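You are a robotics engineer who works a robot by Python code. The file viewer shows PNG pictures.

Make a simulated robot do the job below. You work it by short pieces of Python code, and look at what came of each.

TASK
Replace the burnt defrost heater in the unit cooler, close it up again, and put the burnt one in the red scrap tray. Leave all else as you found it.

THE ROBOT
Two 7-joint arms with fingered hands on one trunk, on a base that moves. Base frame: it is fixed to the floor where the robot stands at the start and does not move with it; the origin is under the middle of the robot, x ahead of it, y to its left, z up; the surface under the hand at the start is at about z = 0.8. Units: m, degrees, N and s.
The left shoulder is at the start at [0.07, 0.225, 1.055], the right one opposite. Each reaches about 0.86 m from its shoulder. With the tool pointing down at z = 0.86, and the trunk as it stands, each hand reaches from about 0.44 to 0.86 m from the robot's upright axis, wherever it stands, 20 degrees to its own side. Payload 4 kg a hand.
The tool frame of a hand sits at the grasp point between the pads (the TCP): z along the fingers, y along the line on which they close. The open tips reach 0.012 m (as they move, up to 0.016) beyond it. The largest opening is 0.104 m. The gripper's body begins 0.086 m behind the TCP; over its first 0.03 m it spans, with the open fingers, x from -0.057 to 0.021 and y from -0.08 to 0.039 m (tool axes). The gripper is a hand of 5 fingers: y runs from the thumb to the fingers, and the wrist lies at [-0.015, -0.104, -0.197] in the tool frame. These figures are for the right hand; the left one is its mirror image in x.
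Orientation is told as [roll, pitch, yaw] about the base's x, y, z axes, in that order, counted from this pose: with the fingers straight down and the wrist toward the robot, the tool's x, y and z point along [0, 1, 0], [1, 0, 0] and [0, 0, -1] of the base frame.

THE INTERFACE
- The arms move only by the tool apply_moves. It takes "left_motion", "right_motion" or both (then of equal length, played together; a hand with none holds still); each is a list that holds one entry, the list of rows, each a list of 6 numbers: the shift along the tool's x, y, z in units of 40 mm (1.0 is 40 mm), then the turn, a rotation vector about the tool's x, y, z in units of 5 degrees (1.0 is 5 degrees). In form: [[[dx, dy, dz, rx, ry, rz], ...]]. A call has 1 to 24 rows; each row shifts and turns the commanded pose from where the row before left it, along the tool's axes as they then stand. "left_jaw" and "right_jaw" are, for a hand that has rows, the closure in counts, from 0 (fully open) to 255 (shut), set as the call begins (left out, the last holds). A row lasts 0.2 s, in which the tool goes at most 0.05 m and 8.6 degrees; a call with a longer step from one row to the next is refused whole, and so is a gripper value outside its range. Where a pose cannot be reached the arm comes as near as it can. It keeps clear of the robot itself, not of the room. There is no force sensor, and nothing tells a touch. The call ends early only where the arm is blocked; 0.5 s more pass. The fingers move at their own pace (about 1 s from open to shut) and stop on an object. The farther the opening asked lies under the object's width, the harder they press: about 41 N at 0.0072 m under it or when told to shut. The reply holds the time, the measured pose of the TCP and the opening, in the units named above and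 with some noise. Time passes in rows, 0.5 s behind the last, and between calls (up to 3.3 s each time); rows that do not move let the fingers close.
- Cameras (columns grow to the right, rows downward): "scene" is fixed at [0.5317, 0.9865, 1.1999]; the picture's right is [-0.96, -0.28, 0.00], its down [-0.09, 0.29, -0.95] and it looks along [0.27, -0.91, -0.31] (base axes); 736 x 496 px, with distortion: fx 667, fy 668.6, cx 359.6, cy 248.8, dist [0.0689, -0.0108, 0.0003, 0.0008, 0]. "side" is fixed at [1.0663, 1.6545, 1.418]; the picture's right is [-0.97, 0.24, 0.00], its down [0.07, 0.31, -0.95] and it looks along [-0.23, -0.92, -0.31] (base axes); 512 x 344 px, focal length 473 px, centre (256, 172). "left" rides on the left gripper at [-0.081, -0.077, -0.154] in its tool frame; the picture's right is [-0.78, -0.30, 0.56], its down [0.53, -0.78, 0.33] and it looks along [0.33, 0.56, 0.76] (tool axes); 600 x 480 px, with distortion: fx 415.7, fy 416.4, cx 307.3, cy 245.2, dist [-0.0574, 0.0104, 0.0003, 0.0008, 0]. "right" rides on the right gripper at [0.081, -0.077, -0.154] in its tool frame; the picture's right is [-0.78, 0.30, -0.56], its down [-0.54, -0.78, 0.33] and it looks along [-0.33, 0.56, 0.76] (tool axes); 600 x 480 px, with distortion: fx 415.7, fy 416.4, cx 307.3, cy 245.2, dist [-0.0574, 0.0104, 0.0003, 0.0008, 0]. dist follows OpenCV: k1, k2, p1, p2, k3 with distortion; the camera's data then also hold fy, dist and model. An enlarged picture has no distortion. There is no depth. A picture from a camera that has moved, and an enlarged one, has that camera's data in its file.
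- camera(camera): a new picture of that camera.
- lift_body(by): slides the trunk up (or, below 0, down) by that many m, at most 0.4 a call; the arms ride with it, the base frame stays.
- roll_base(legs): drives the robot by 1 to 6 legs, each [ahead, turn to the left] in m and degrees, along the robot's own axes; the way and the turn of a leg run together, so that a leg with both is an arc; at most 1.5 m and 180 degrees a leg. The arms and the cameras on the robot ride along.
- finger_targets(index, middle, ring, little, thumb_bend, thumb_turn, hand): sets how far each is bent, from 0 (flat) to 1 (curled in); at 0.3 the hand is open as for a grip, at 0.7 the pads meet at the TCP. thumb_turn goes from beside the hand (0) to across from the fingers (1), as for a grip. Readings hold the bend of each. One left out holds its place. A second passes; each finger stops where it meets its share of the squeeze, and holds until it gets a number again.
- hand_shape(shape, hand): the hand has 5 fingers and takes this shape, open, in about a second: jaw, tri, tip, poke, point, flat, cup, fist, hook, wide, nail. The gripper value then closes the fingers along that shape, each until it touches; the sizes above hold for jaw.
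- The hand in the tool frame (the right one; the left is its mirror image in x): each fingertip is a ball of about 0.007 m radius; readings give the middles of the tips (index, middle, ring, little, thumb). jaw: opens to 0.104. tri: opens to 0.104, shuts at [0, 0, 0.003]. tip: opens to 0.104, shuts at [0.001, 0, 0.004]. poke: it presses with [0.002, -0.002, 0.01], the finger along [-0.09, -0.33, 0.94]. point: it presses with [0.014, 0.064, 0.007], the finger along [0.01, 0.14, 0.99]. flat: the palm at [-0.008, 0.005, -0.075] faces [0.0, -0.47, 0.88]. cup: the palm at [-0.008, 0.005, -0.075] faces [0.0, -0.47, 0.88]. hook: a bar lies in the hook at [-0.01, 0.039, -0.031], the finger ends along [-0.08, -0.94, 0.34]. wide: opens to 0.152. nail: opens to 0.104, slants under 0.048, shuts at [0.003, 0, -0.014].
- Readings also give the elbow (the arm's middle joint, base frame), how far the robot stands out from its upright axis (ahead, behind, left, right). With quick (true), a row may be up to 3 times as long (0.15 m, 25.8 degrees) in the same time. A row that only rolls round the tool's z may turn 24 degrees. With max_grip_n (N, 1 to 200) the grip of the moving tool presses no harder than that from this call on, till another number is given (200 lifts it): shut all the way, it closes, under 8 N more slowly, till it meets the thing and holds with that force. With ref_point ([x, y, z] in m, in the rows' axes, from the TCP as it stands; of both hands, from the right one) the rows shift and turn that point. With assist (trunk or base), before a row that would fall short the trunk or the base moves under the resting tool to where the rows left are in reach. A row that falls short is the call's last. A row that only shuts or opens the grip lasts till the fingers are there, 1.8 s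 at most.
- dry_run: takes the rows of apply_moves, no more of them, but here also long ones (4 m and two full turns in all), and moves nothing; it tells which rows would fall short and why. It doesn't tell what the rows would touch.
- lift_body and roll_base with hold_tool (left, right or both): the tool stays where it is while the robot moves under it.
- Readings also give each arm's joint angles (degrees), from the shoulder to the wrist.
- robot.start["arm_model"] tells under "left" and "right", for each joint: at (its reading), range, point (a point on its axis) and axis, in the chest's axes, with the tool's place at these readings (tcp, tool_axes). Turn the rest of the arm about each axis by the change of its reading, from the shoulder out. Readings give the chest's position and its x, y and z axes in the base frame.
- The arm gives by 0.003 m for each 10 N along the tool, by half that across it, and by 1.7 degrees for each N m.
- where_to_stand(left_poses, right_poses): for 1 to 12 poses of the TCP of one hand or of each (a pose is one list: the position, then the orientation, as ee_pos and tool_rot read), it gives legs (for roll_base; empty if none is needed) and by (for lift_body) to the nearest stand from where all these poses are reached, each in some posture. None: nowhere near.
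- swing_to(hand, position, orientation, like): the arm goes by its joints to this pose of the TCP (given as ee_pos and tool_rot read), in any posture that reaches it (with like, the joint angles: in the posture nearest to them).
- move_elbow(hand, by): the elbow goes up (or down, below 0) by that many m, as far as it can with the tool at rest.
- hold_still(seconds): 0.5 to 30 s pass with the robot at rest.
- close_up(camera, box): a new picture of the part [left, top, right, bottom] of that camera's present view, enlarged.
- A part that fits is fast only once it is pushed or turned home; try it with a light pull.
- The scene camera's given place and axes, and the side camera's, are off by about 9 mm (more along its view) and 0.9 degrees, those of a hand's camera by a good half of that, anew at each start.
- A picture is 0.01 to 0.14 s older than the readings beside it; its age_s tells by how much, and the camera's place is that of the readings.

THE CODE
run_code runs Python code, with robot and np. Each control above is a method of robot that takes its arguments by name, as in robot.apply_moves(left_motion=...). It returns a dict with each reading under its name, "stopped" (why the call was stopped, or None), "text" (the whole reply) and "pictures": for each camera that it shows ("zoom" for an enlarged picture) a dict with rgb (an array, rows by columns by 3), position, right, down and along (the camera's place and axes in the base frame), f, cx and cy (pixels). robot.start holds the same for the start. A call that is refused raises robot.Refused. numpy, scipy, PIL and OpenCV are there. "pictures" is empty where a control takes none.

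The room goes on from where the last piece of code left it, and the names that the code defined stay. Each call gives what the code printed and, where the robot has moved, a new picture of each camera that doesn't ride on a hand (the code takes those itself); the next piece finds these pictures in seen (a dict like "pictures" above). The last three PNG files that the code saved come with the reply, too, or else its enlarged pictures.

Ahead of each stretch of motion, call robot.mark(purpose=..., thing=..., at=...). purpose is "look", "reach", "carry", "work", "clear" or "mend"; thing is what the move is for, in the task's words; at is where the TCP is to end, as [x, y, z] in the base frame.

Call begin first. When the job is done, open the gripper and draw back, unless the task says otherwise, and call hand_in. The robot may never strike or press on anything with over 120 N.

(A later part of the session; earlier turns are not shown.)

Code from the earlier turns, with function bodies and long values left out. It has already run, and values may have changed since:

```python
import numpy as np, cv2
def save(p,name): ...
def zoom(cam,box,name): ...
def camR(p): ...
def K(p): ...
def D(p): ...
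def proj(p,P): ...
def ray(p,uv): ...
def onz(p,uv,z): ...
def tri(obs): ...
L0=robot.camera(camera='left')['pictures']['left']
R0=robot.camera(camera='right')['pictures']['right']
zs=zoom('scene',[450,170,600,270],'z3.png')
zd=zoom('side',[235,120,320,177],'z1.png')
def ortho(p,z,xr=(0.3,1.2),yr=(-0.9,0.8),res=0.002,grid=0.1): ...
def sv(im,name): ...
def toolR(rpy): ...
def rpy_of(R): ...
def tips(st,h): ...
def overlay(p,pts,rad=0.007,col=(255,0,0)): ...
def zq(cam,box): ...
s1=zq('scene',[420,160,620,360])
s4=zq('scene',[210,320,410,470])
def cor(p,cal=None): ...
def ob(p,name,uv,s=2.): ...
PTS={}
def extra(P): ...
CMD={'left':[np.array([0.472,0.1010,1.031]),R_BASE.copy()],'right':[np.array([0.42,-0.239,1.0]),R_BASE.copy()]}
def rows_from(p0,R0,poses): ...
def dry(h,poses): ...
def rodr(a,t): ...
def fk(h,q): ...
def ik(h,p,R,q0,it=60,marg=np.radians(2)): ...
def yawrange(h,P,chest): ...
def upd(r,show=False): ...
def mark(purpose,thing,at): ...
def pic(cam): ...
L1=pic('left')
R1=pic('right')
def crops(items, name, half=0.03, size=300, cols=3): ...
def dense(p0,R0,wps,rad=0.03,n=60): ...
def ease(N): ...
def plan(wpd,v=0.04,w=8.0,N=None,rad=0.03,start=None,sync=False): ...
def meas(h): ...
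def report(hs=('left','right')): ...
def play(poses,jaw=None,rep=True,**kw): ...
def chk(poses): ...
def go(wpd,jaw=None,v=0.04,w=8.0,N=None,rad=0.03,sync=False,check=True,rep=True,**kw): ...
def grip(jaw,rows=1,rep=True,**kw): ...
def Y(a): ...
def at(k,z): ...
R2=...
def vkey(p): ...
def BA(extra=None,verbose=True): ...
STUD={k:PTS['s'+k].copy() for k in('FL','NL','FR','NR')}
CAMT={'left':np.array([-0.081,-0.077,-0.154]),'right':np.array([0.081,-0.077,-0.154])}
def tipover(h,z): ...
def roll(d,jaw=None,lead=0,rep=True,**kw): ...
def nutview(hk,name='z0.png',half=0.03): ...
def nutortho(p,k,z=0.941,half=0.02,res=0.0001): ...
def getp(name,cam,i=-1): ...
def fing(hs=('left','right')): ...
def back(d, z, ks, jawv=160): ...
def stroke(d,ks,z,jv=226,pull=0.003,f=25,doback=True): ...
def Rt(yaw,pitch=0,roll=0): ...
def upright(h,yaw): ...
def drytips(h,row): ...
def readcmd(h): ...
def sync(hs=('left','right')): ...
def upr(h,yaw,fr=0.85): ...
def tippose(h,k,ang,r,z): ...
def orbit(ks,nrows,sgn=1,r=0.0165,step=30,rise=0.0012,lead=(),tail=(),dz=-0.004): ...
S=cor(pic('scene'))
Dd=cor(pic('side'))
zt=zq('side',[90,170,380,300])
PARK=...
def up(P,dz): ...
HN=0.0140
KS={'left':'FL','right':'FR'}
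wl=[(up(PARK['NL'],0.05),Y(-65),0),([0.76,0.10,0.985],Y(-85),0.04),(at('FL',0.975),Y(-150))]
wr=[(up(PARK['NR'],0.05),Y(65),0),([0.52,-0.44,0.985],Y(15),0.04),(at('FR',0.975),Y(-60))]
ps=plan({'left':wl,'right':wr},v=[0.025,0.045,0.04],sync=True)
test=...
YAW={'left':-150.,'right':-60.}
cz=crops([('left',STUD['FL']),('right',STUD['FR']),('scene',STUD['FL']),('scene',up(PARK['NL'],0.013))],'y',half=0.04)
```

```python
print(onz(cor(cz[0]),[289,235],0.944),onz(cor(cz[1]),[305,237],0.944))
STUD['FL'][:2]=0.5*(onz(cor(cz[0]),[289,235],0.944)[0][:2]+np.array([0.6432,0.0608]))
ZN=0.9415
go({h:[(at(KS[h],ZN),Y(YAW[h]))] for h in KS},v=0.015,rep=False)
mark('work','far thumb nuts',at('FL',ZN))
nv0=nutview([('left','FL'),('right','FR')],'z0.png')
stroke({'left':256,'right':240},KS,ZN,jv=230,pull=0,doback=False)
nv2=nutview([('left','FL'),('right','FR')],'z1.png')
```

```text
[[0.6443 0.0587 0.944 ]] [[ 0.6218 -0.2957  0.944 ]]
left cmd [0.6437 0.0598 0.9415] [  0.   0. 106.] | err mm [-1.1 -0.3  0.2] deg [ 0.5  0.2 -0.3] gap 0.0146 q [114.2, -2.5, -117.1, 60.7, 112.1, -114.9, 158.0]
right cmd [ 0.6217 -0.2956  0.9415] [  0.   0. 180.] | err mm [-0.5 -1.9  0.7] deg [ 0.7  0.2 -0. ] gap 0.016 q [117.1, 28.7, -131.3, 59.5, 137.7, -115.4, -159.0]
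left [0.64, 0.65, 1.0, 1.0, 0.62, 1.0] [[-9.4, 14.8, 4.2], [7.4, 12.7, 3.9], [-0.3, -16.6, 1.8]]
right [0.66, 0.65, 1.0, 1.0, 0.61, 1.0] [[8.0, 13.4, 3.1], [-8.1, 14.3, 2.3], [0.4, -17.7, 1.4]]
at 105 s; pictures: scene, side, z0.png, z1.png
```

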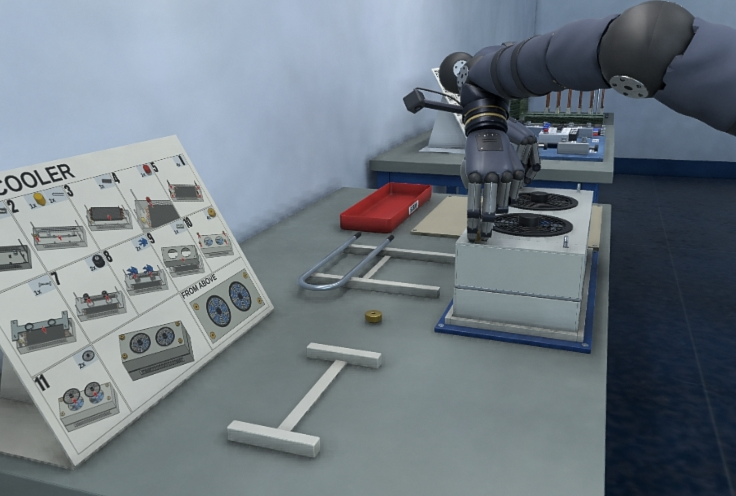

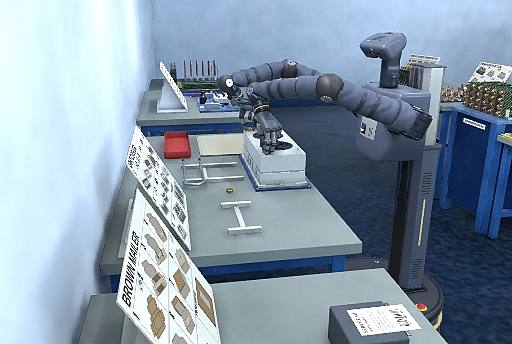

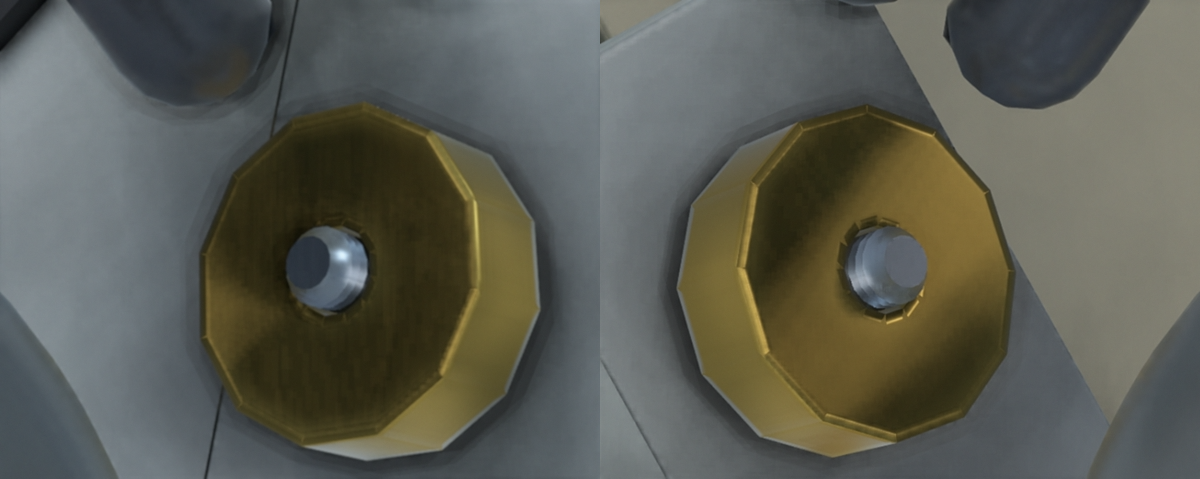

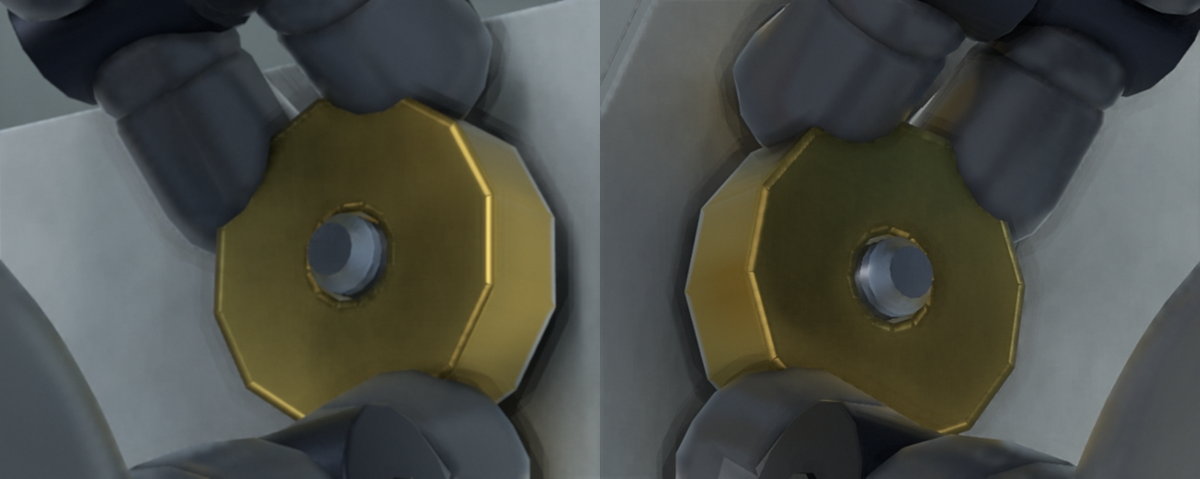

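```python
for i in range(5):
    stroke({'left':286,'right':286},KS,ZN+0.0007+0.0008*i,jv=226,pull=0.005 if i==4 else 0)
nv2=nutview([('left','FL'),('right','FR')],'z1.png')
cz=crops([('scene',STUD['FL'])],'y',half=0.04)
```

```text
left cmd [0.6437 0.0598 0.9422] [  0.   0. 106.] | err mm [ 1.4 -1.2  1. ] deg [ 0.4  0.  -0. ] gap 0.0163 q [114.0, -2.7, -116.8, 60.3, 111.6, -115.2, 158.1]
right cmd [ 0.6217 -0.2956  0.9422] [  0.   0. 180.] | err mm [0.8 0.2 0.1] deg [ 0.6  0.3 -0.1] gap 0.0167 q [116.8, 28.5, -130.9, 59.3, 137.7, -115.8, -158.7]
left [0.65, 0.64, 1.0, 1.0, 0.63, 1.0] [[-9.3, 14.4, 2.6], [8.9, 14.1, 3.5], [0.8, -16.1, 1.9]]
right [0.65, 0.66, 1.0, 1.0, 0.62, 1.0] [[7.5, 15.2, 3.5], [-9.4, 12.5, 3.0], [0.7, -15.3, 2.6]]
left cmd [0.6437 0.0598 0.943 ] [  0.   0. 106.] | err mm [0.2 0.7 1.1] deg [ 0.4 -0.3  0.2] gap 0.0157 q [114.3, -2.7, -116.8, 60.2, 111.7, -115.3, 158.4]
right cmd [ 0.6217 -0.2956  0.943 ] [  0.   0. 180.] | err mm [0.  1.2 1.1] deg [0.4 0.1 0.2] gap 0.0167 q [117.0, 28.6, -130.7, 59.6, 137.5, -115.6, -158.7]
left [0.67, 0.64, 1.0, 1.0, 0.62, 1.0] [[-9.6, 12.3, 3.2], [8.2, 14.5, 2.6], [0.1, -17.2, 2.9]]
right [0.64, 0.66, 1.0, 1.0, 0.62, 1.0] [[7.8, 16.3, 2.2], [-9.0, 13.4, 3.5], [-0.1, -15.7, 1.3]]
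left cmd [0.6437 0.0598 0.9438] [  0.   0. 106.] | err mm [-0.5 -1.3  0.6] deg [ 0.2 -0.   0.1] gap 0.0177 q [114.2, -2.7, -116.9, 60.2, 112.1, -115.0, 158.0]
right cmd [ 0.6217 -0.2956  0.9438] [  0.   0. 180.] | err mm [ 1.1 -0.7 -0. ] deg [ 0.7  0.3 -0. ] gap 0.0176 q [117.3, 28.3, -131.7, 59.2, 138.3, -115.6, -159.1]
left [0.64, 0.66, 1.0, 1.0, 0.62, 1.0] [[-7.6, 16.4, 2.6], [9.5, 14.3, 3.2], [0.7, -16.2, 2.0]]
right [0.66, 0.65, 1.0, 1.0, 0.62, 1.0] [[8.8, 13.8, 3.0], [-7.8, 13.8, 3.1], [2.1, -17.4, 1.9]]
left cmd [0.6437 0.0598 0.9446] [  0.   0. 106.] | err mm [-0.6 -2.3  1.1] deg [-0.1 -0.3 -0.1] gap 0.0172 q [114.3, -2.4, -116.5, 60.8, 111.7, -114.9, 158.4]
right cmd [ 0.6217 -0.2956  0.9446] [  0.   0. 180.] | err mm [1.8 0.6 1.4] deg [ 0.4 -0.  -0.1] gap 0.0161 q [117.7, 28.0, -132.4, 59.3, 138.6, -115.2, -159.1]
left [0.64, 0.66, 1.0, 1.0, 0.63, 1.0] [[-7.5, 16.4, 3.1], [9.7, 13.9, 3.4], [-0.7, -15.3, 1.8]]
right [0.64, 0.66, 1.0, 1.0, 0.63, 1.0] [[8.9, 15.7, 2.8], [-8.8, 14.3, 3.3], [0.2, -14.7, 2.0]]
left cmd [0.6437 0.0598 0.9504] [  0.   0. 106.] | err mm [-0.9  0.1  0. ] deg [0.2 0.1 0.2] gap 0.0165 q [115.0, -2.6, -116.9, 60.1, 112.4, -115.6, 157.6]
right cmd [ 0.6217 -0.2956  0.9504] [  0.   0. 180.] | err mm [1.8 1.3 0. ] deg [ 0.2  0.2 -0. ] gap 0.0159 q [118.5, 27.6, -133.3, 59.2, 139.4, -115.7, -159.4]
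left [0.65, 0.64, 1.0, 1.0, 0.62, 1.0] [[-9.1, 12.8, 3.7], [8.8, 14.7, 3.3], [-0.4, -17.4, 2.2]]
right [0.63, 0.66, 1.0, 1.0, 0.63, 1.0] [[7.6, 17.1, 3.2], [-9.7, 13.4, 2.9], [1.0, -14.8, 2.3]]
scene pred [372.1 250.7] mm/px 0.237
at 151 s; pictures: scene, side, z1.png, y0.png
```

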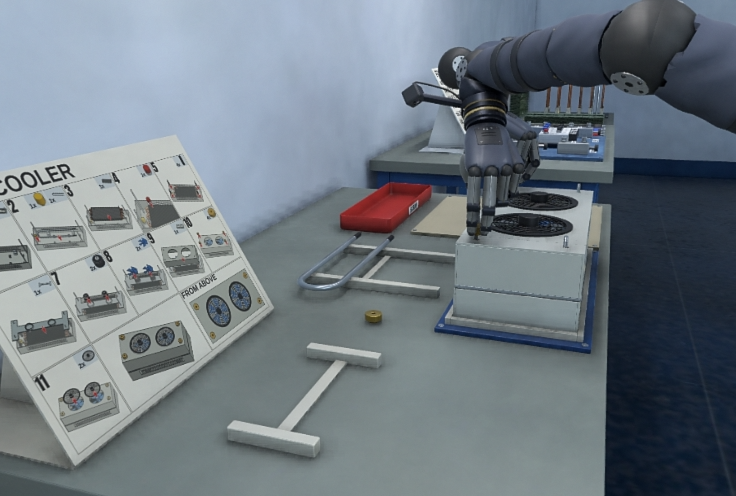

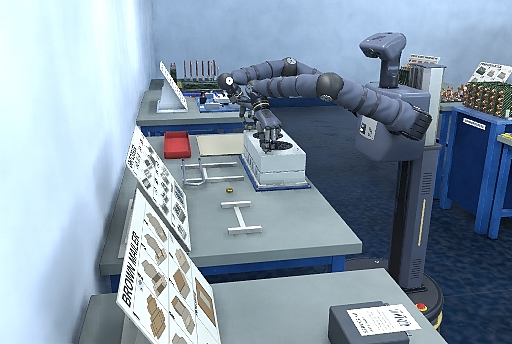

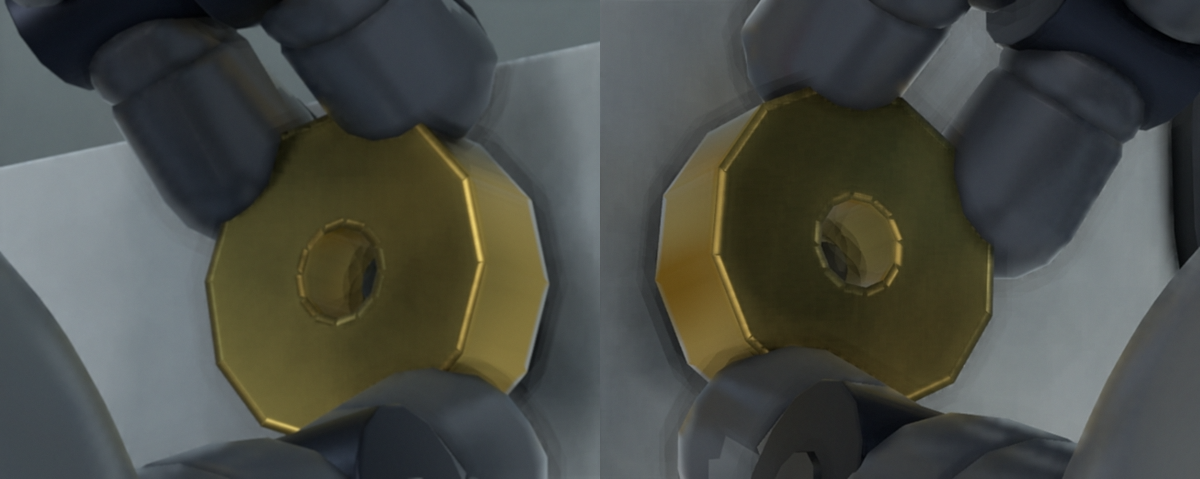

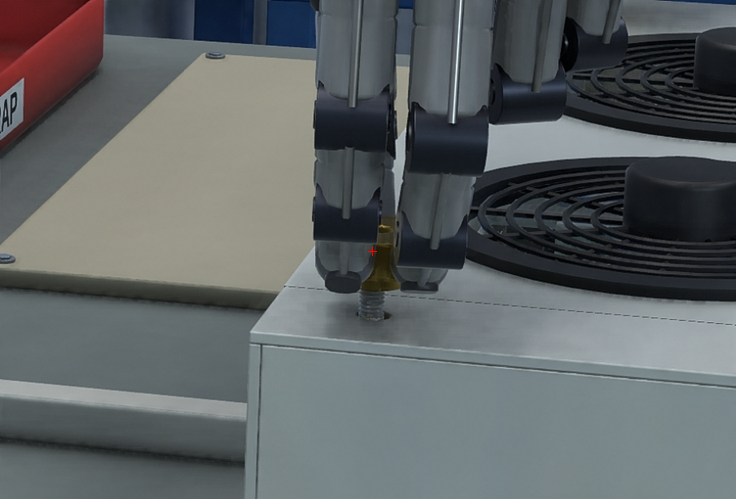

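```python
PARK['FL']=np.array([0.740,0.097,0.800])
wl=[(at('FL',0.968),Y(100),0),(at('FL',0.995)+[0.02,0.02,0],Y(30),0.02),([PARK['FL'][0],PARK['FL'][1]+0.005,0.975],Y(-55),0.05),(up(PARK['FL'],0.04),Y(-72),0),(up(PARK['FL'],HN),Y(-72))]
wr=[(at('FR',0.968),Y(174),0),(at('FR',0.995)+[-0.03,-0.05,0],Y(135),0.02),([PARK['FR'][0],PARK['FR'][1]-0.01,0.975],Y(90),0.05),(up(PARK['FR'],0.04),Y(78),0),(up(PARK['FR'],HN),Y(78))]
mark('carry','far thumb nuts',up(PARK['FL'],HN))
ps=plan({'left':wl,'right':wr},v=[0.012,0.04,0.045,0.04,0.012],w=8.4,sync=True); print(len(ps['left']))
if chk(ps): play(ps)
fing()
save(pic('left'),'l.png'); save(pic('right'),'r.png')
```

```text
27
left cmd [0.74  0.097 0.814] [  0.   0. -72.] | err mm [ 1.6 -1.3  0.4] deg [ 0.   0.  -0.1] gap 0.0176 q [87.1, 28.0, -92.7, 63.3, 115.1, -56.9, -45.3]
right cmd [ 0.49  -0.435  0.82 ] [ 0.  0. 78.] | err mm [ 0.7  0.5 -0.2] deg [0.  0.  0.1] gap 0.0159 q [122.5, 91.4, -127.9, 97.4, 124.9, -74.7, -78.4]
left [0.66, 0.65, 1.0, 1.0, 0.62, 1.0] [[-8.0, 13.0, 3.0], [8.8, 14.3, 3.7], [-0.1, -17.5, 2.2]]
right [0.63, 0.66, 1.0, 1.0, 0.63, 1.0] [[8.6, 15.9, 3.8], [-8.8, 13.2, 2.8], [1.0, -14.8, 2.3]]
at 157 s; pictures: scene, side, l.png, r.png
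```

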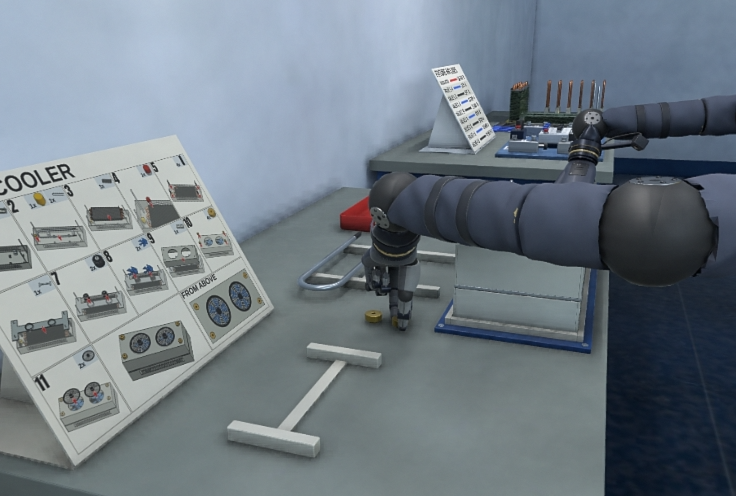

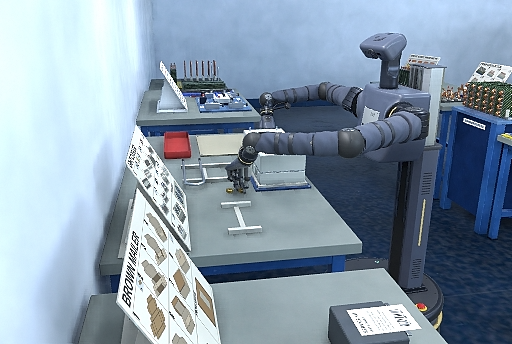

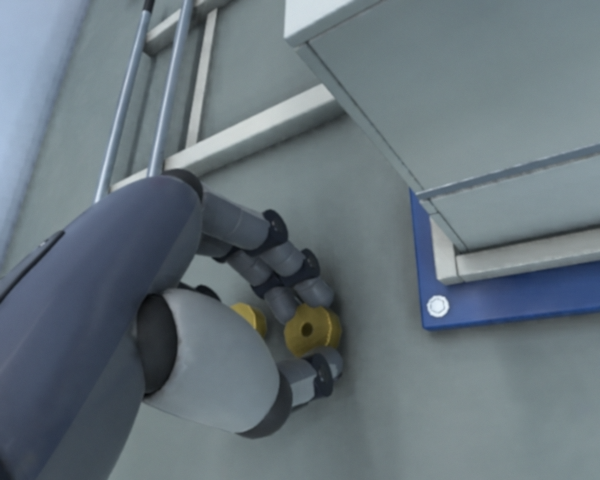

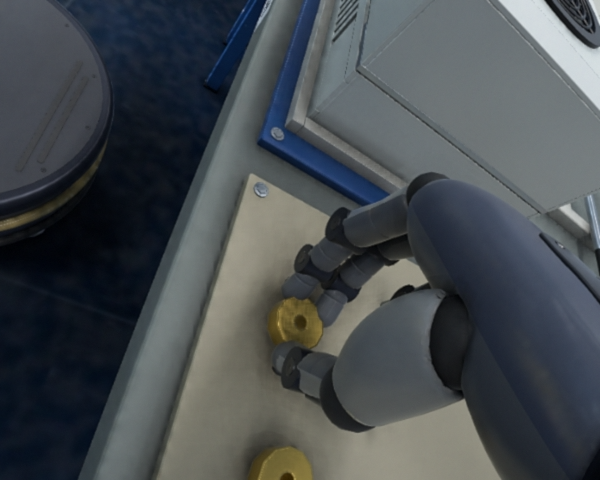

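```python
print('hubL',tri([(cor(zs),[384,228]),(cor(L0),[497,108]),(cor(L1),[586,208]),(cor(zd),[248,134])]))
print('hubR',tri([(cor(zs),[438,119]),(cor(R0),[271,130]),(cor(R1),[224,226]),(cor(zd),[199,77])]))
q=cor(s1)
for z in (0.855,0.86,0.865,0.87): print(z,proj(q,[[*PTS['cFL'][:2],z],[*PTS['cNL'][:2],z]]).ravel())
CC=np.mean([PTS['s'+k] for k in STUD],axis=0); U=(PTS['sFL']+PTS['sNL']-PTS['sFR']-PTS['sNR']); U[2]=0; U/=np.linalg.norm(U); V=np.array([U[1],-U[0],0]); print(CC,U,V,np.degrees(np.arctan2(V[1],V[0])))
```

```text
hubL (array([ 0.5783, -0.0323,  0.9443]), [array([ 0.2, -1. ]), array([-1.9,  0.3]), array([2.8, 0.8]), array([-0.9,  0.4])])
hubR (array([ 0.5675, -0.1941,  0.9429]), [array([2.3, 1.5]), array([1.8, 1. ]), array([-2.2, -1.6]), array([-0.9, -0.6])])
0.855 [203.3294 328.6524 513.6756 364.7039]
0.86 [203.6173 320.4236 514.4943 356.0243]
0.865 [203.9062 312.1692 515.3157 347.3161]
0.87 [204.196  303.8891 516.1399 338.5789]
[ 0.5731 -0.1135  0.9439] [0.0628 0.998  0.    ] [ 0.998  -0.0628  0.    ] -3.6028732101210914
at 157 s; pictures: none, as the robot has not moved
```

```python
CC=CC+[-0.0004,-0.0005,0]
HUB={'left':CC+0.081*U,'right':CC-0.081*U}
def xyz(P,z): return np.array([P[0],P[1],z])
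mark('clear','far thumb nuts',up(PARK['FL'],0.04))
grip({'left':142,'right':142},rep=False)
wl=[(up(PARK['FL'],0.05),Y(-72),0),([0.735,0.10,0.99],Y(-66),0.05),(xyz(HUB['left'],0.975),Y(-52))]
wr=[(up(PARK['FR'],0.05),Y(78),0),([0.492,-0.43,0.99],Y(70),0.05),(xyz(HUB['right'],0.975),Y(48))]
mark('reach','cover of the unit cooler',xyz(HUB['left'],0.975))
go({'left':wl,'right':wr},v=[0.025,0.045,0.04],sync=True)
cz=crops([('left',xyz(HUB['left'],0.9435)),('right',xyz(HUB['right'],0.9435)),('scene',xyz(HUB['left'],0.9435)),('scene',up(PARK['FL'],0.013),[up(PARK['NL'],0.013)])],'y',half=0.05)
```

```text
left cmd [ 0.5778 -0.0331  0.975 ] [  0.   0. -52.] | err mm [-0.3  0.   2.6] deg [ 0.1 -0.2  0. ] gap 0.0456 q [116.9, 26.4, -100.3, 105.8, 95.4, -52.8, 30.9]
right cmd [ 0.5676 -0.1948  0.975 ] [ 0.  0. 48.] | err mm [ 0.2  0.1 -1. ] deg [-0.1 -0.1  0.1] gap 0.046 q [126.9, 62.9, -112.2, 116.2, 107.4, -56.0, 3.0]
left pred [300.4 237.1] mm/px 0.211
right pred [302.6 237.2] mm/px 0.213
scene pred [372.8 251.6] mm/px 0.258
scene pred [372.2 252.4] mm/px 0.243
at 162 s; pictures: scene, side, y0.png, y1.png
```

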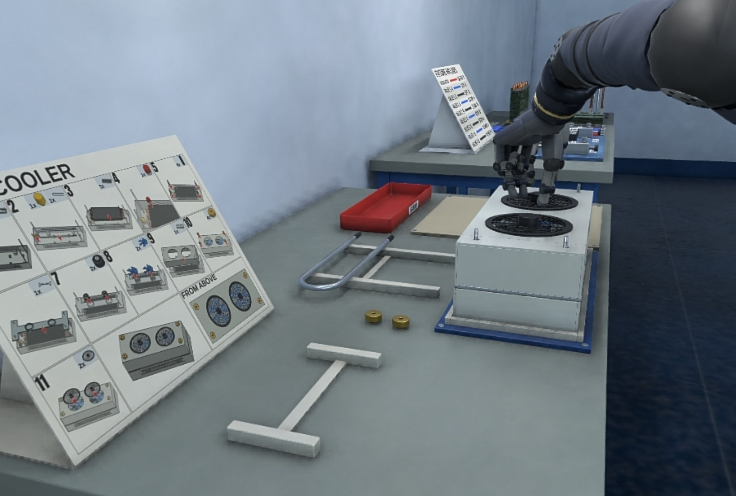

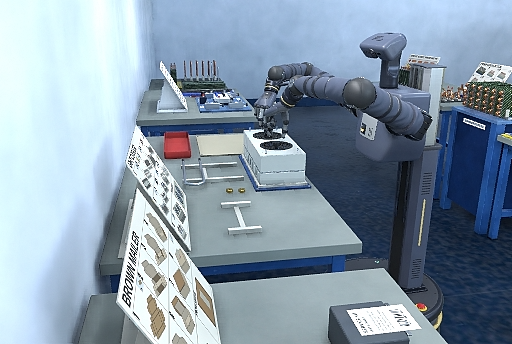

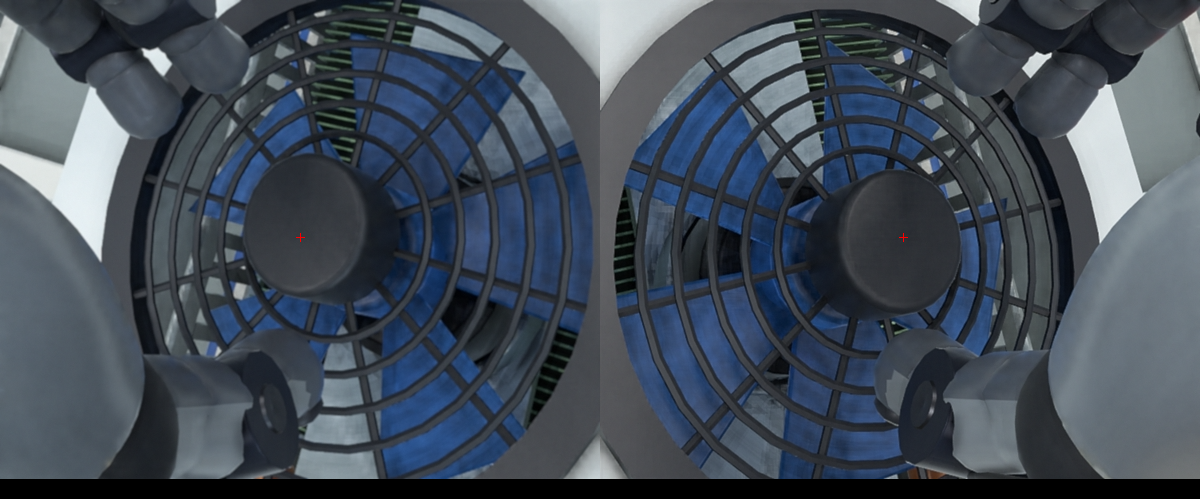

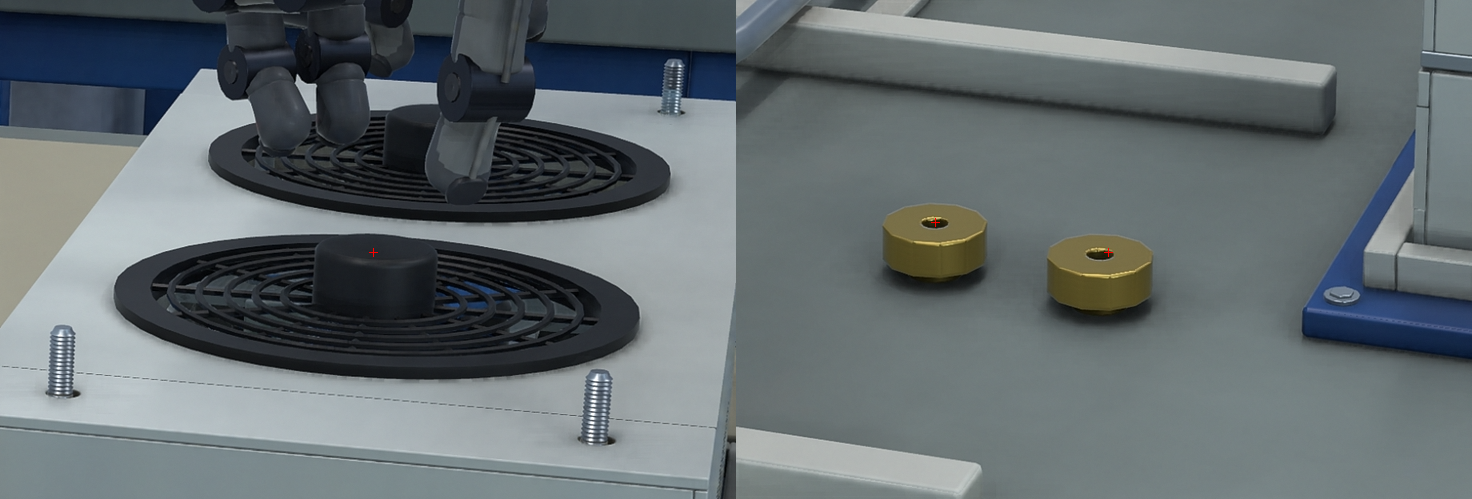

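```python
hl=onz(cor(cz[0]),[303,223],0.9435)[0]; hr=onz(cor(cz[1]),[299,238],0.9435)[0]; print(hl,hr,CMD['left'][1].T@(cz[0]['position']-CMD['left'][0])-CAMT['left'])
HUB={'left':0.5*(hl+CC+0.080*U),'right':0.5*(hr+CC-0.080*U)}; print(HUB)
YC={'left':-52,'right':48}; ZH=0.9428
go({h:[(xyz(HUB[h],ZH),Y(YC[h]))] for h in HUB},v=0.015,rep=False)
mark('carry','cover of the unit cooler',xyz(HUB['left'],ZH+0.008))
grip({'left':220,'right':220},max_grip_n=28); fing()
hv0=nutview([('left',0),('right',0)],'z0.png')
go({h:[(xyz(HUB[h],ZH+0.008),Y(YC[h]))] for h in HUB},v=0.004); fing()
hv1=nutview([('left',0),('right',0)],'z1.png')
zoom('scene',[430,190,620,330],'z2.png')
```

```text
[ 0.5779 -0.036   0.9435] [ 0.5667 -0.1947  0.9435] [-0.0014  0.0001 -0.0006]
{'left': array([ 0.5778, -0.0351,  0.9437]), 'right': array([ 0.5672, -0.1943,  0.9437])}
left cmd [ 0.5778 -0.0351  0.9428] [  0.   0. -52.] | err mm [ 0.4 -0.4  1.2] deg [-0.  -0.1  0. ] gap 0.0239 q [114.7, 26.0, -103.1, 107.4, 90.8, -49.4, 33.8]
right cmd [ 0.5672 -0.1943  0.9428] [ 0.  0. 48.] | err mm [0.6 0.4 1.2] deg [ 0.1 -0.2  0.2] gap 0.0227 q [123.8, 63.8, -113.5, 118.2, 103.4, -52.6, 4.1]
left [0.62, 0.62, 0.96, 0.97, 0.6, 1.0] [[-8.6, 17.3, 4.2], [9.6, 16.5, 4.6], [-0.3, -19.4, 1.9]]
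right [0.63, 0.62, 0.96, 0.97, 0.6, 1.0] [[9.1, 16.4, 3.6], [-9.1, 16.5, 4.0], [-0.6, -19.3, 3.5]]
left cmd [ 0.5778 -0.0351  0.9508] [  0.   0. -52.] | err mm [ 0.4 -0.  -3.1] deg [ 0.1 -0.  -0.2] gap 0.0202 q [115.1, 26.1, -102.6, 107.3, 91.7, -50.1, 33.2]
right cmd [ 0.5672 -0.1943  0.9508] [ 0.  0. 48.] | err mm [ 0.6 -1.2 -1.6] deg [ 0.1 -0.1  0.1] gap 0.0177 q [124.3, 64.0, -113.0, 118.2, 104.0, -53.4, 4.2]
left [0.62, 0.63, 1.0, 1.0, 0.61, 1.0] [[-8.6, 17.3, 4.2], [9.6, 17.1, 4.4], [-0.2, -18.6, 2.6]]
right [0.63, 0.62, 1.0, 1.0, 0.6, 1.0] [[9.8, 16.0, 3.5], [-8.4, 17.0, 3.9], [-0.5, -18.1, 2.5]]
at 166 s; pictures: scene, side, z0.png, z1.png, z2.png
```

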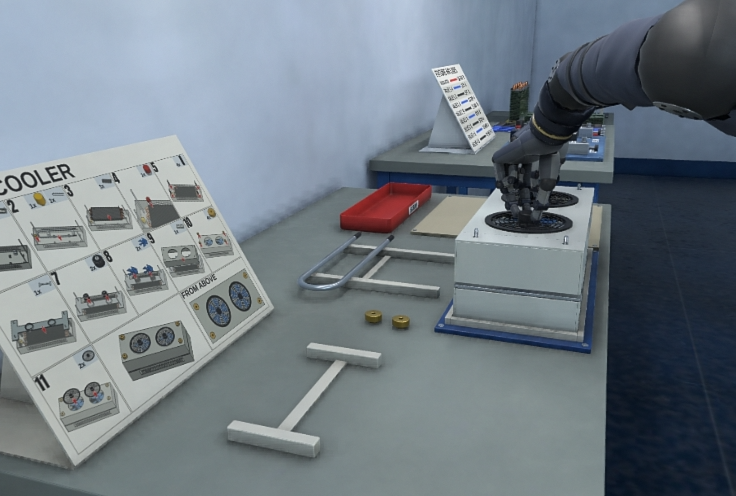

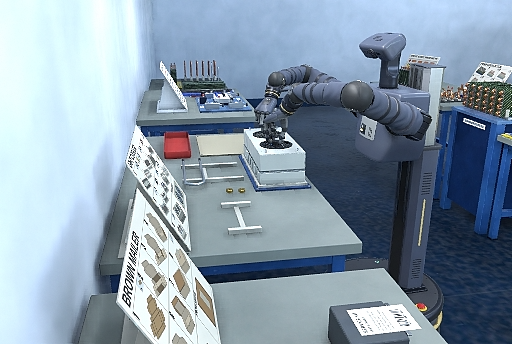

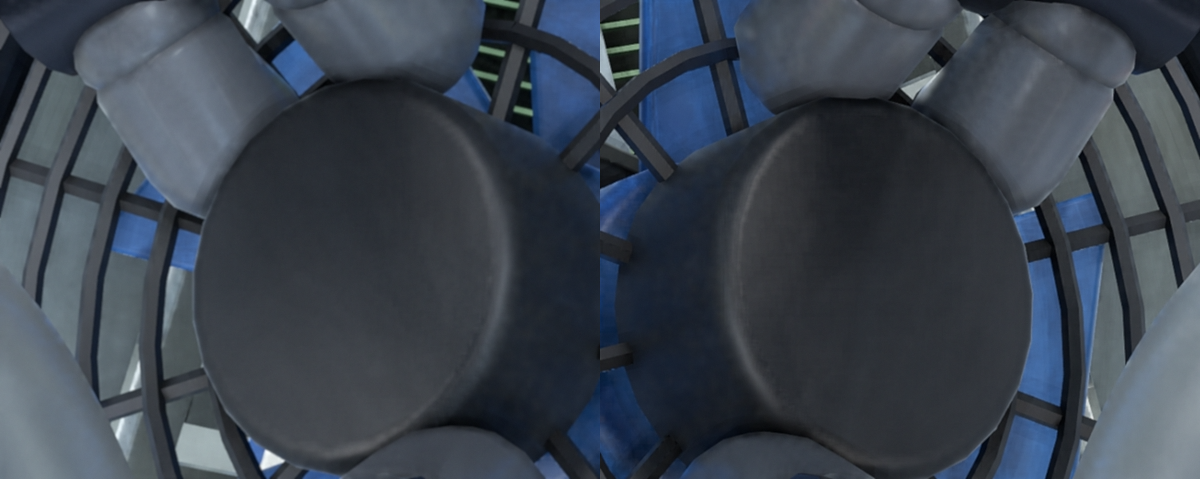

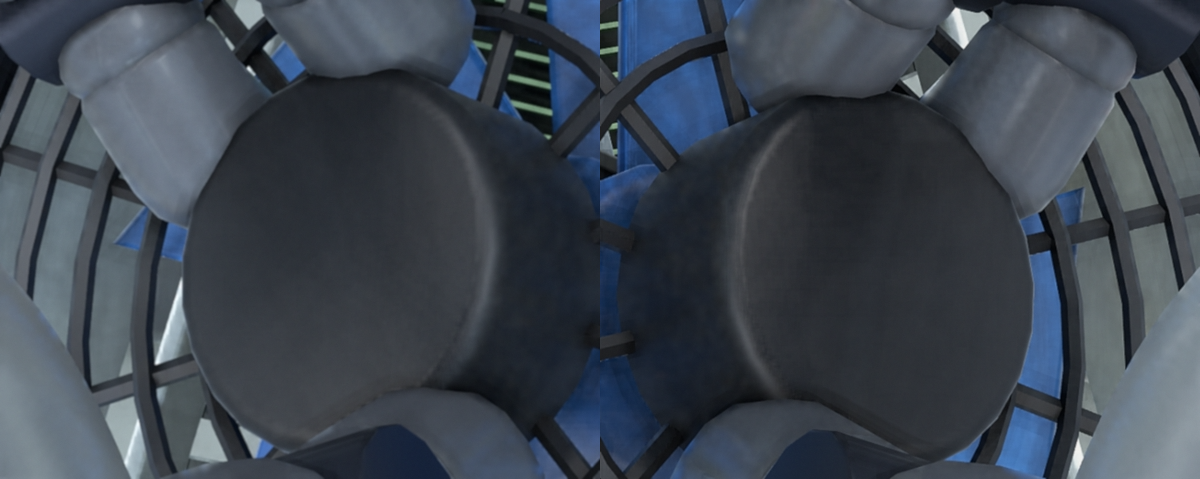

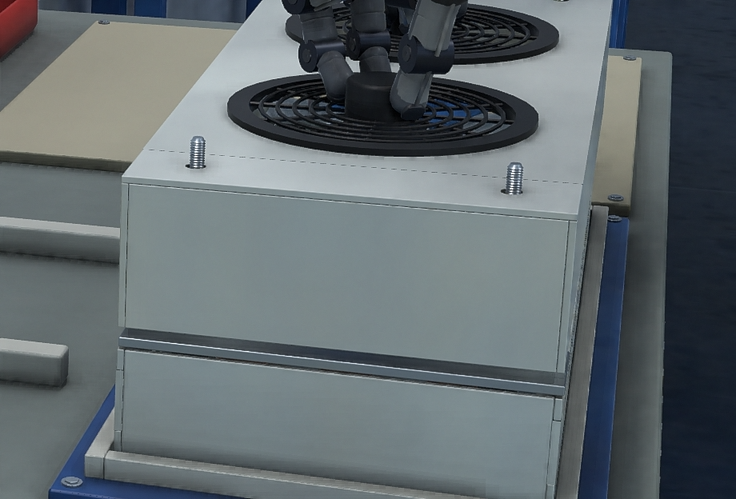

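```python
mark('carry','cover of the unit cooler',xyz(HUB['left'],ZH+0.103))
go({h:[(xyz(HUB[h],ZH+0.03),Y(YC[h])),(xyz(HUB[h],ZH+0.103),Y(YC[h]))] for h in HUB},v=[0.008,0.018]); fing()
hv2=nutview([('left',0),('right',0)],'z1.png')
sA=zq('scene',[420,140,620,340]); save(sA,'z2.png')
```

```text
left cmd [ 0.5778 -0.0351  1.0458] [  0.   0. -52.] | err mm [-0.4 -0.7 -1.1] deg [ 0.1 -0.2  0. ] gap 0.0201 q [121.5, 25.1, -95.2, 99.8, 104.1, -59.7, 25.9]
right cmd [ 0.5672 -0.1943  1.0458] [ 0.  0. 48.] | err mm [ 0.5  0.8 -0.8] deg [ 0.1 -0.1  0.1] gap 0.0176 q [131.8, 60.2, -106.8, 110.3, 114.7, -64.5, 1.9]
left [0.62, 0.63, 1.0, 1.0, 0.62, 1.0] [[-8.1, 17.1, 4.1], [9.6, 17.1, 4.4], [1.5, -18.5, 1.2]]
right [0.63, 0.63, 1.0, 1.0, 0.6, 1.0] [[8.6, 15.6, 4.2], [-9.1, 17.3, 3.8], [-0.7, -20.4, 3.1]]
at 169 s; pictures: scene, side, z1.png, z2.png
```

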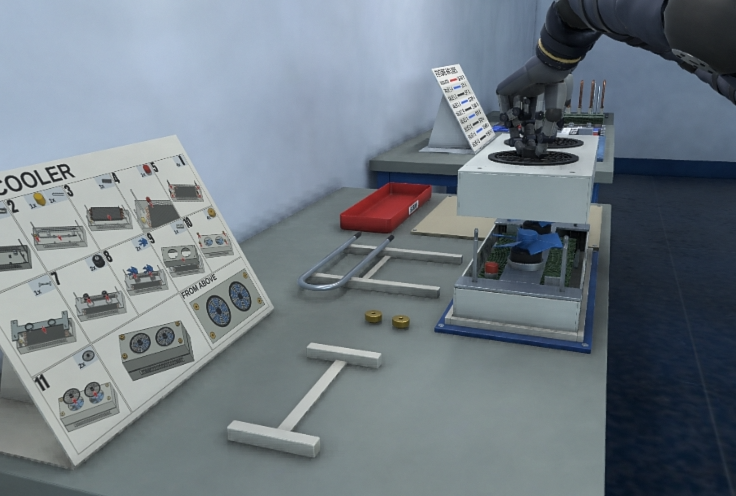

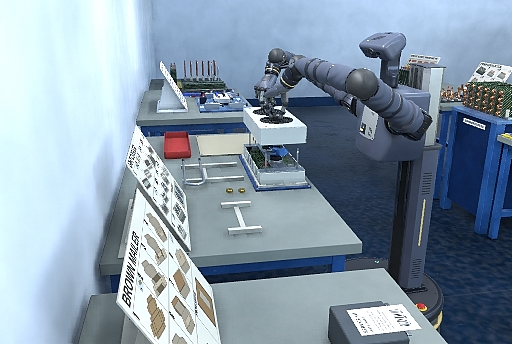

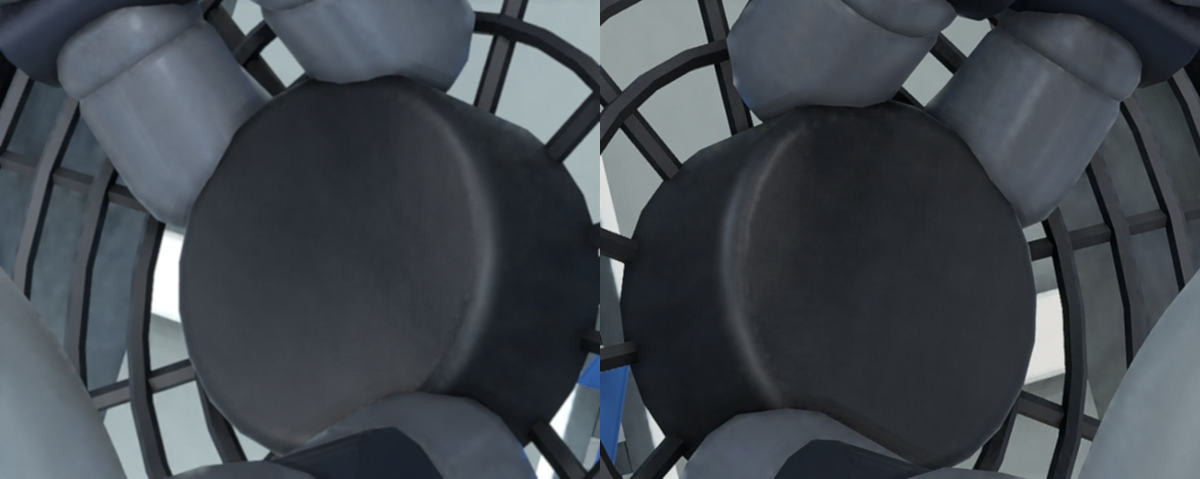

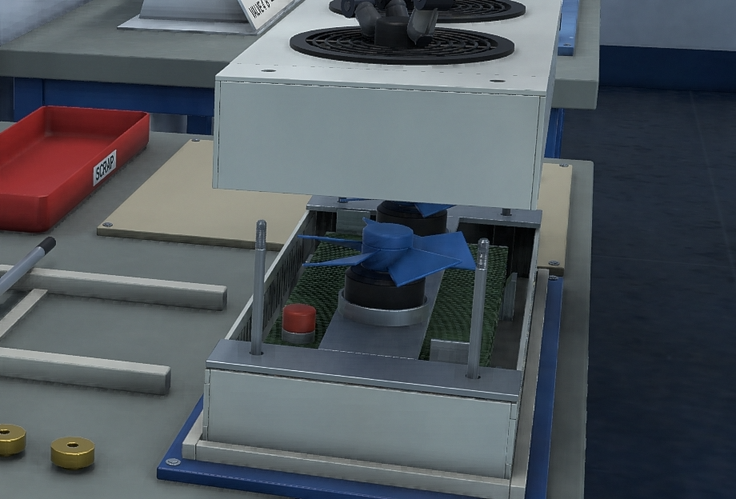

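```python
def zat(p,uv,xy):
    d=ray(p,uv)[0]; o=np.array(p['position']); t=((np.array(xy[:2])-o[:2])@d[:2])/(d[:2]@d[:2]); P=o+t*d; return P[2],np.round(P[:2]-xy[:2],4)
q=cor(sA)
for k,t,b in (('cFL',(216,77),(212,188)),('cNL',(546,92),(534,211))):
    zt_,zb_=zat(q,t,PTS[k]),zat(q,b,PTS[k]); print(k,zt_,zb_,zt_[0]-zb_[0])
print('bracket top',zat(q,(207,358),PTS['cFL']),zat(q,(521,396),PTS['cNL']))
```

```text
cFL (np.float64(1.0285284495750853), array([-0.0011, -0.0002])) (np.float64(0.9668496322343509), array([-0.0011, -0.0002])) 0.06167881734073433
cNL (np.float64(1.0303257288633303), array([-0.0009,  0.    ])) (np.float64(0.9680369849978987), array([-0.0006,  0.    ])) 0.062288743865431595
bracket top (np.float64(0.8674135675154334), array([-0.0016, -0.0002])) (np.float64(0.8659259926748215), array([-0.0028,  0.0001]))
at 169 s; pictures: none, as the robot has not moved
```

```python
DC=0.453*U
mark('carry','cover of the unit cooler',xyz(HUB['left']+DC,ZH-0.066))
go({h:[(xyz(HUB[h]+DC,ZH+0.103),Y(YC[h]),0.025),(xyz(HUB[h]+DC,ZH-0.045),Y(YC[h]),0),(xyz(HUB[h]+DC,ZH-0.0662),Y(YC[h]))] for h in HUB},v=[0.035,0.028,0.008],sync=True); fing()
hv2=nutview([('left',0),('right',0)],'z1.png')
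```

```text
left cmd [0.6063 0.417  0.8766] [  0.   0. -52.] | err mm [-1.   0.1  1.9] deg [ 0.2 -0.4  0.2] gap 0.0192 q [101.2, 78.5, -99.9, 89.3, 118.3, -63.8, -47.4]
right cmd [0.5957 0.2578 0.8766] [ 0.  0. 48.] | err mm [-1.4  2.2  2.8] deg [ 0.1 -0.2  0.1] gap 0.018 q [94.2, -12.2, -91.4, 70.7, 70.9, -59.5, 41.6]
left [0.63, 0.62, 1.0, 1.0, 0.6, 1.0] [[-9.1, 17.8, 4.3], [7.1, 17.0, 3.5], [-0.2, -19.1, 1.6]]
right [0.63, 0.63, 1.0, 1.0, 0.6, 1.0] [[8.6, 15.6, 4.2], [-7.5, 17.3, 3.2], [-0.7, -20.4, 3.1]]
at 174 s; pictures: scene, side, z1.png
```

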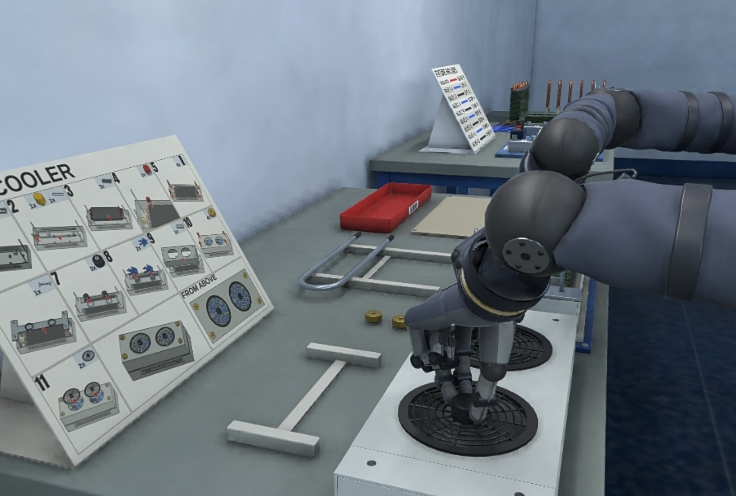

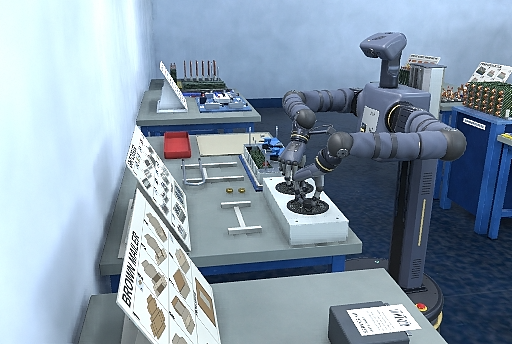

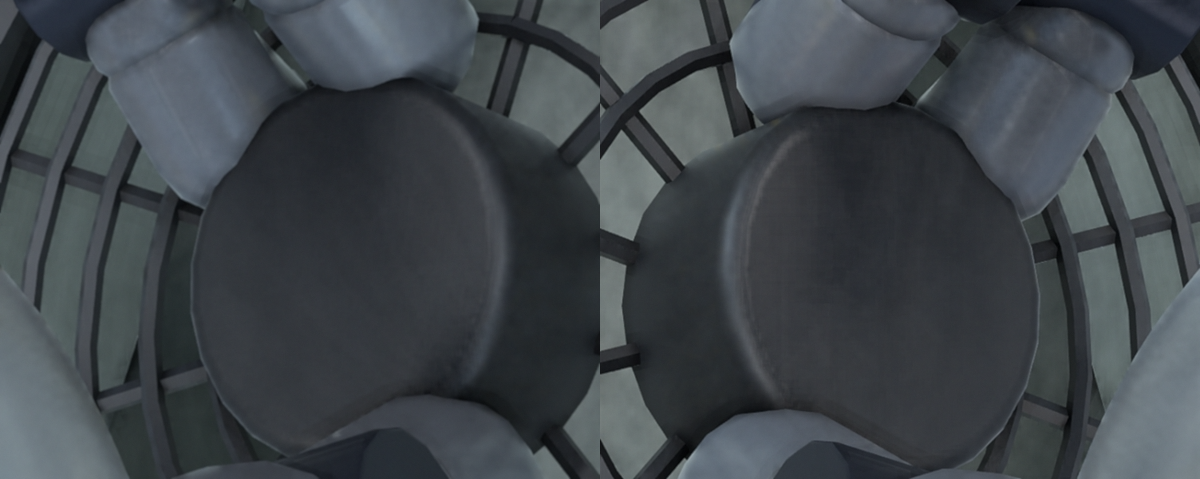

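```python
COV={h:HUB[h]+DC for h in HUB}
mark('clear','cover of the unit cooler',xyz(COV['left'],0.92))
grip({'left':142,'right':142},rep=False)
FAN={'left':CC+0.080*U,'right':CC-0.080*U}
mark('reach','fan bracket of the unit cooler',xyz(FAN['left'],0.985))
go({h:[(xyz(COV[h],0.92),Y(YC[h]),0),(xyz(COV[h]-0.03*U,0.99),Y(YC[h]),0.04),(xyz(FAN[h],0.985),Y(YC[h]))] for h in HUB},v=[0.025,0.04,0.045],sync=True)
L3=pic('left'); R3=pic('right'); save(L3,'l.png'); save(R3,'r.png')
sB=zq('scene',[430,190,610,320]); save(sB,'z2.png')
```

```text
left cmd [ 0.5777 -0.0341  0.985 ] [  0.   0. -52.] | err mm [ 1.3  0.  -0.2] deg [ 0.2 -0.1 -0.1] gap 0.0456 q [115.8, 26.2, -97.8, 104.8, 95.4, -55.1, 30.3]
right cmd [ 0.5677 -0.1938  0.985 ] [ 0.  0. 48.] | err mm [-1.   0.1 -1. ] deg [ 0.  -0.3  0.2] gap 0.046 q [98.9, 63.6, -76.5, 115.9, 99.0, -70.5, 6.8]
at 179 s; pictures: scene, side, l.png, r.png, z2.png
```

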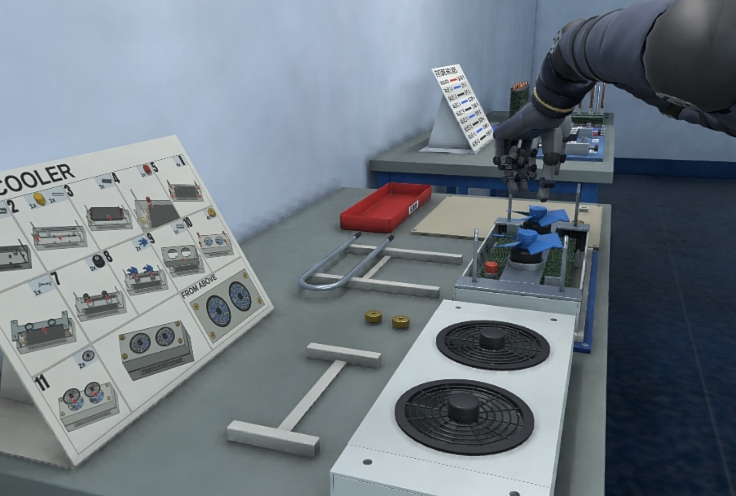

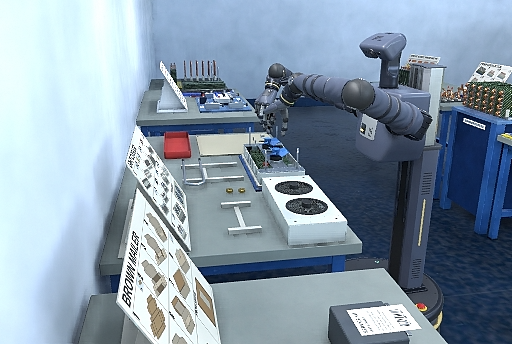

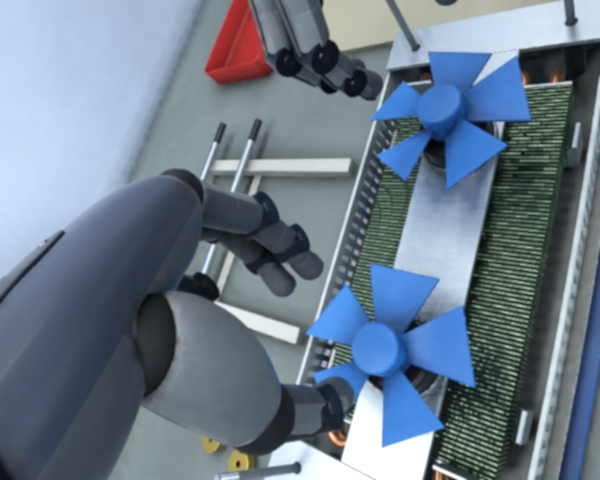

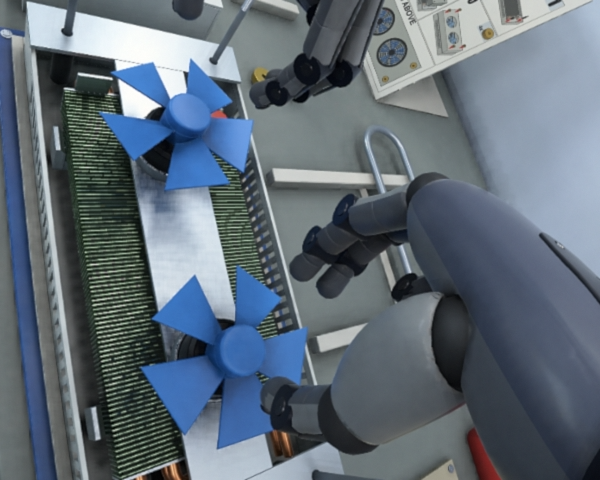

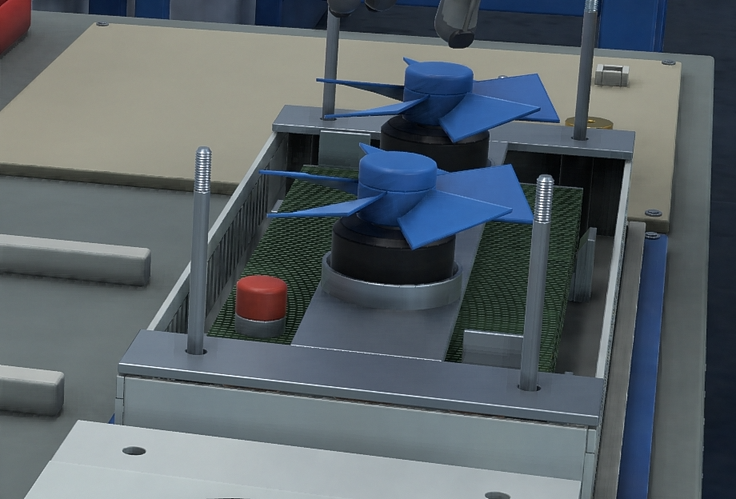

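```python
zl3=zq('left',[290,250,520,480]); zr3=zq('right',[90,250,330,480]); zr4=zq('right',[20,10,280,220])
save(zl3,'z0.png'); save(zr3,'z1.png'); save(zr4,'z2.png')
```

```text
at 179 s; pictures: z0.png, z1.png, z2.png
```

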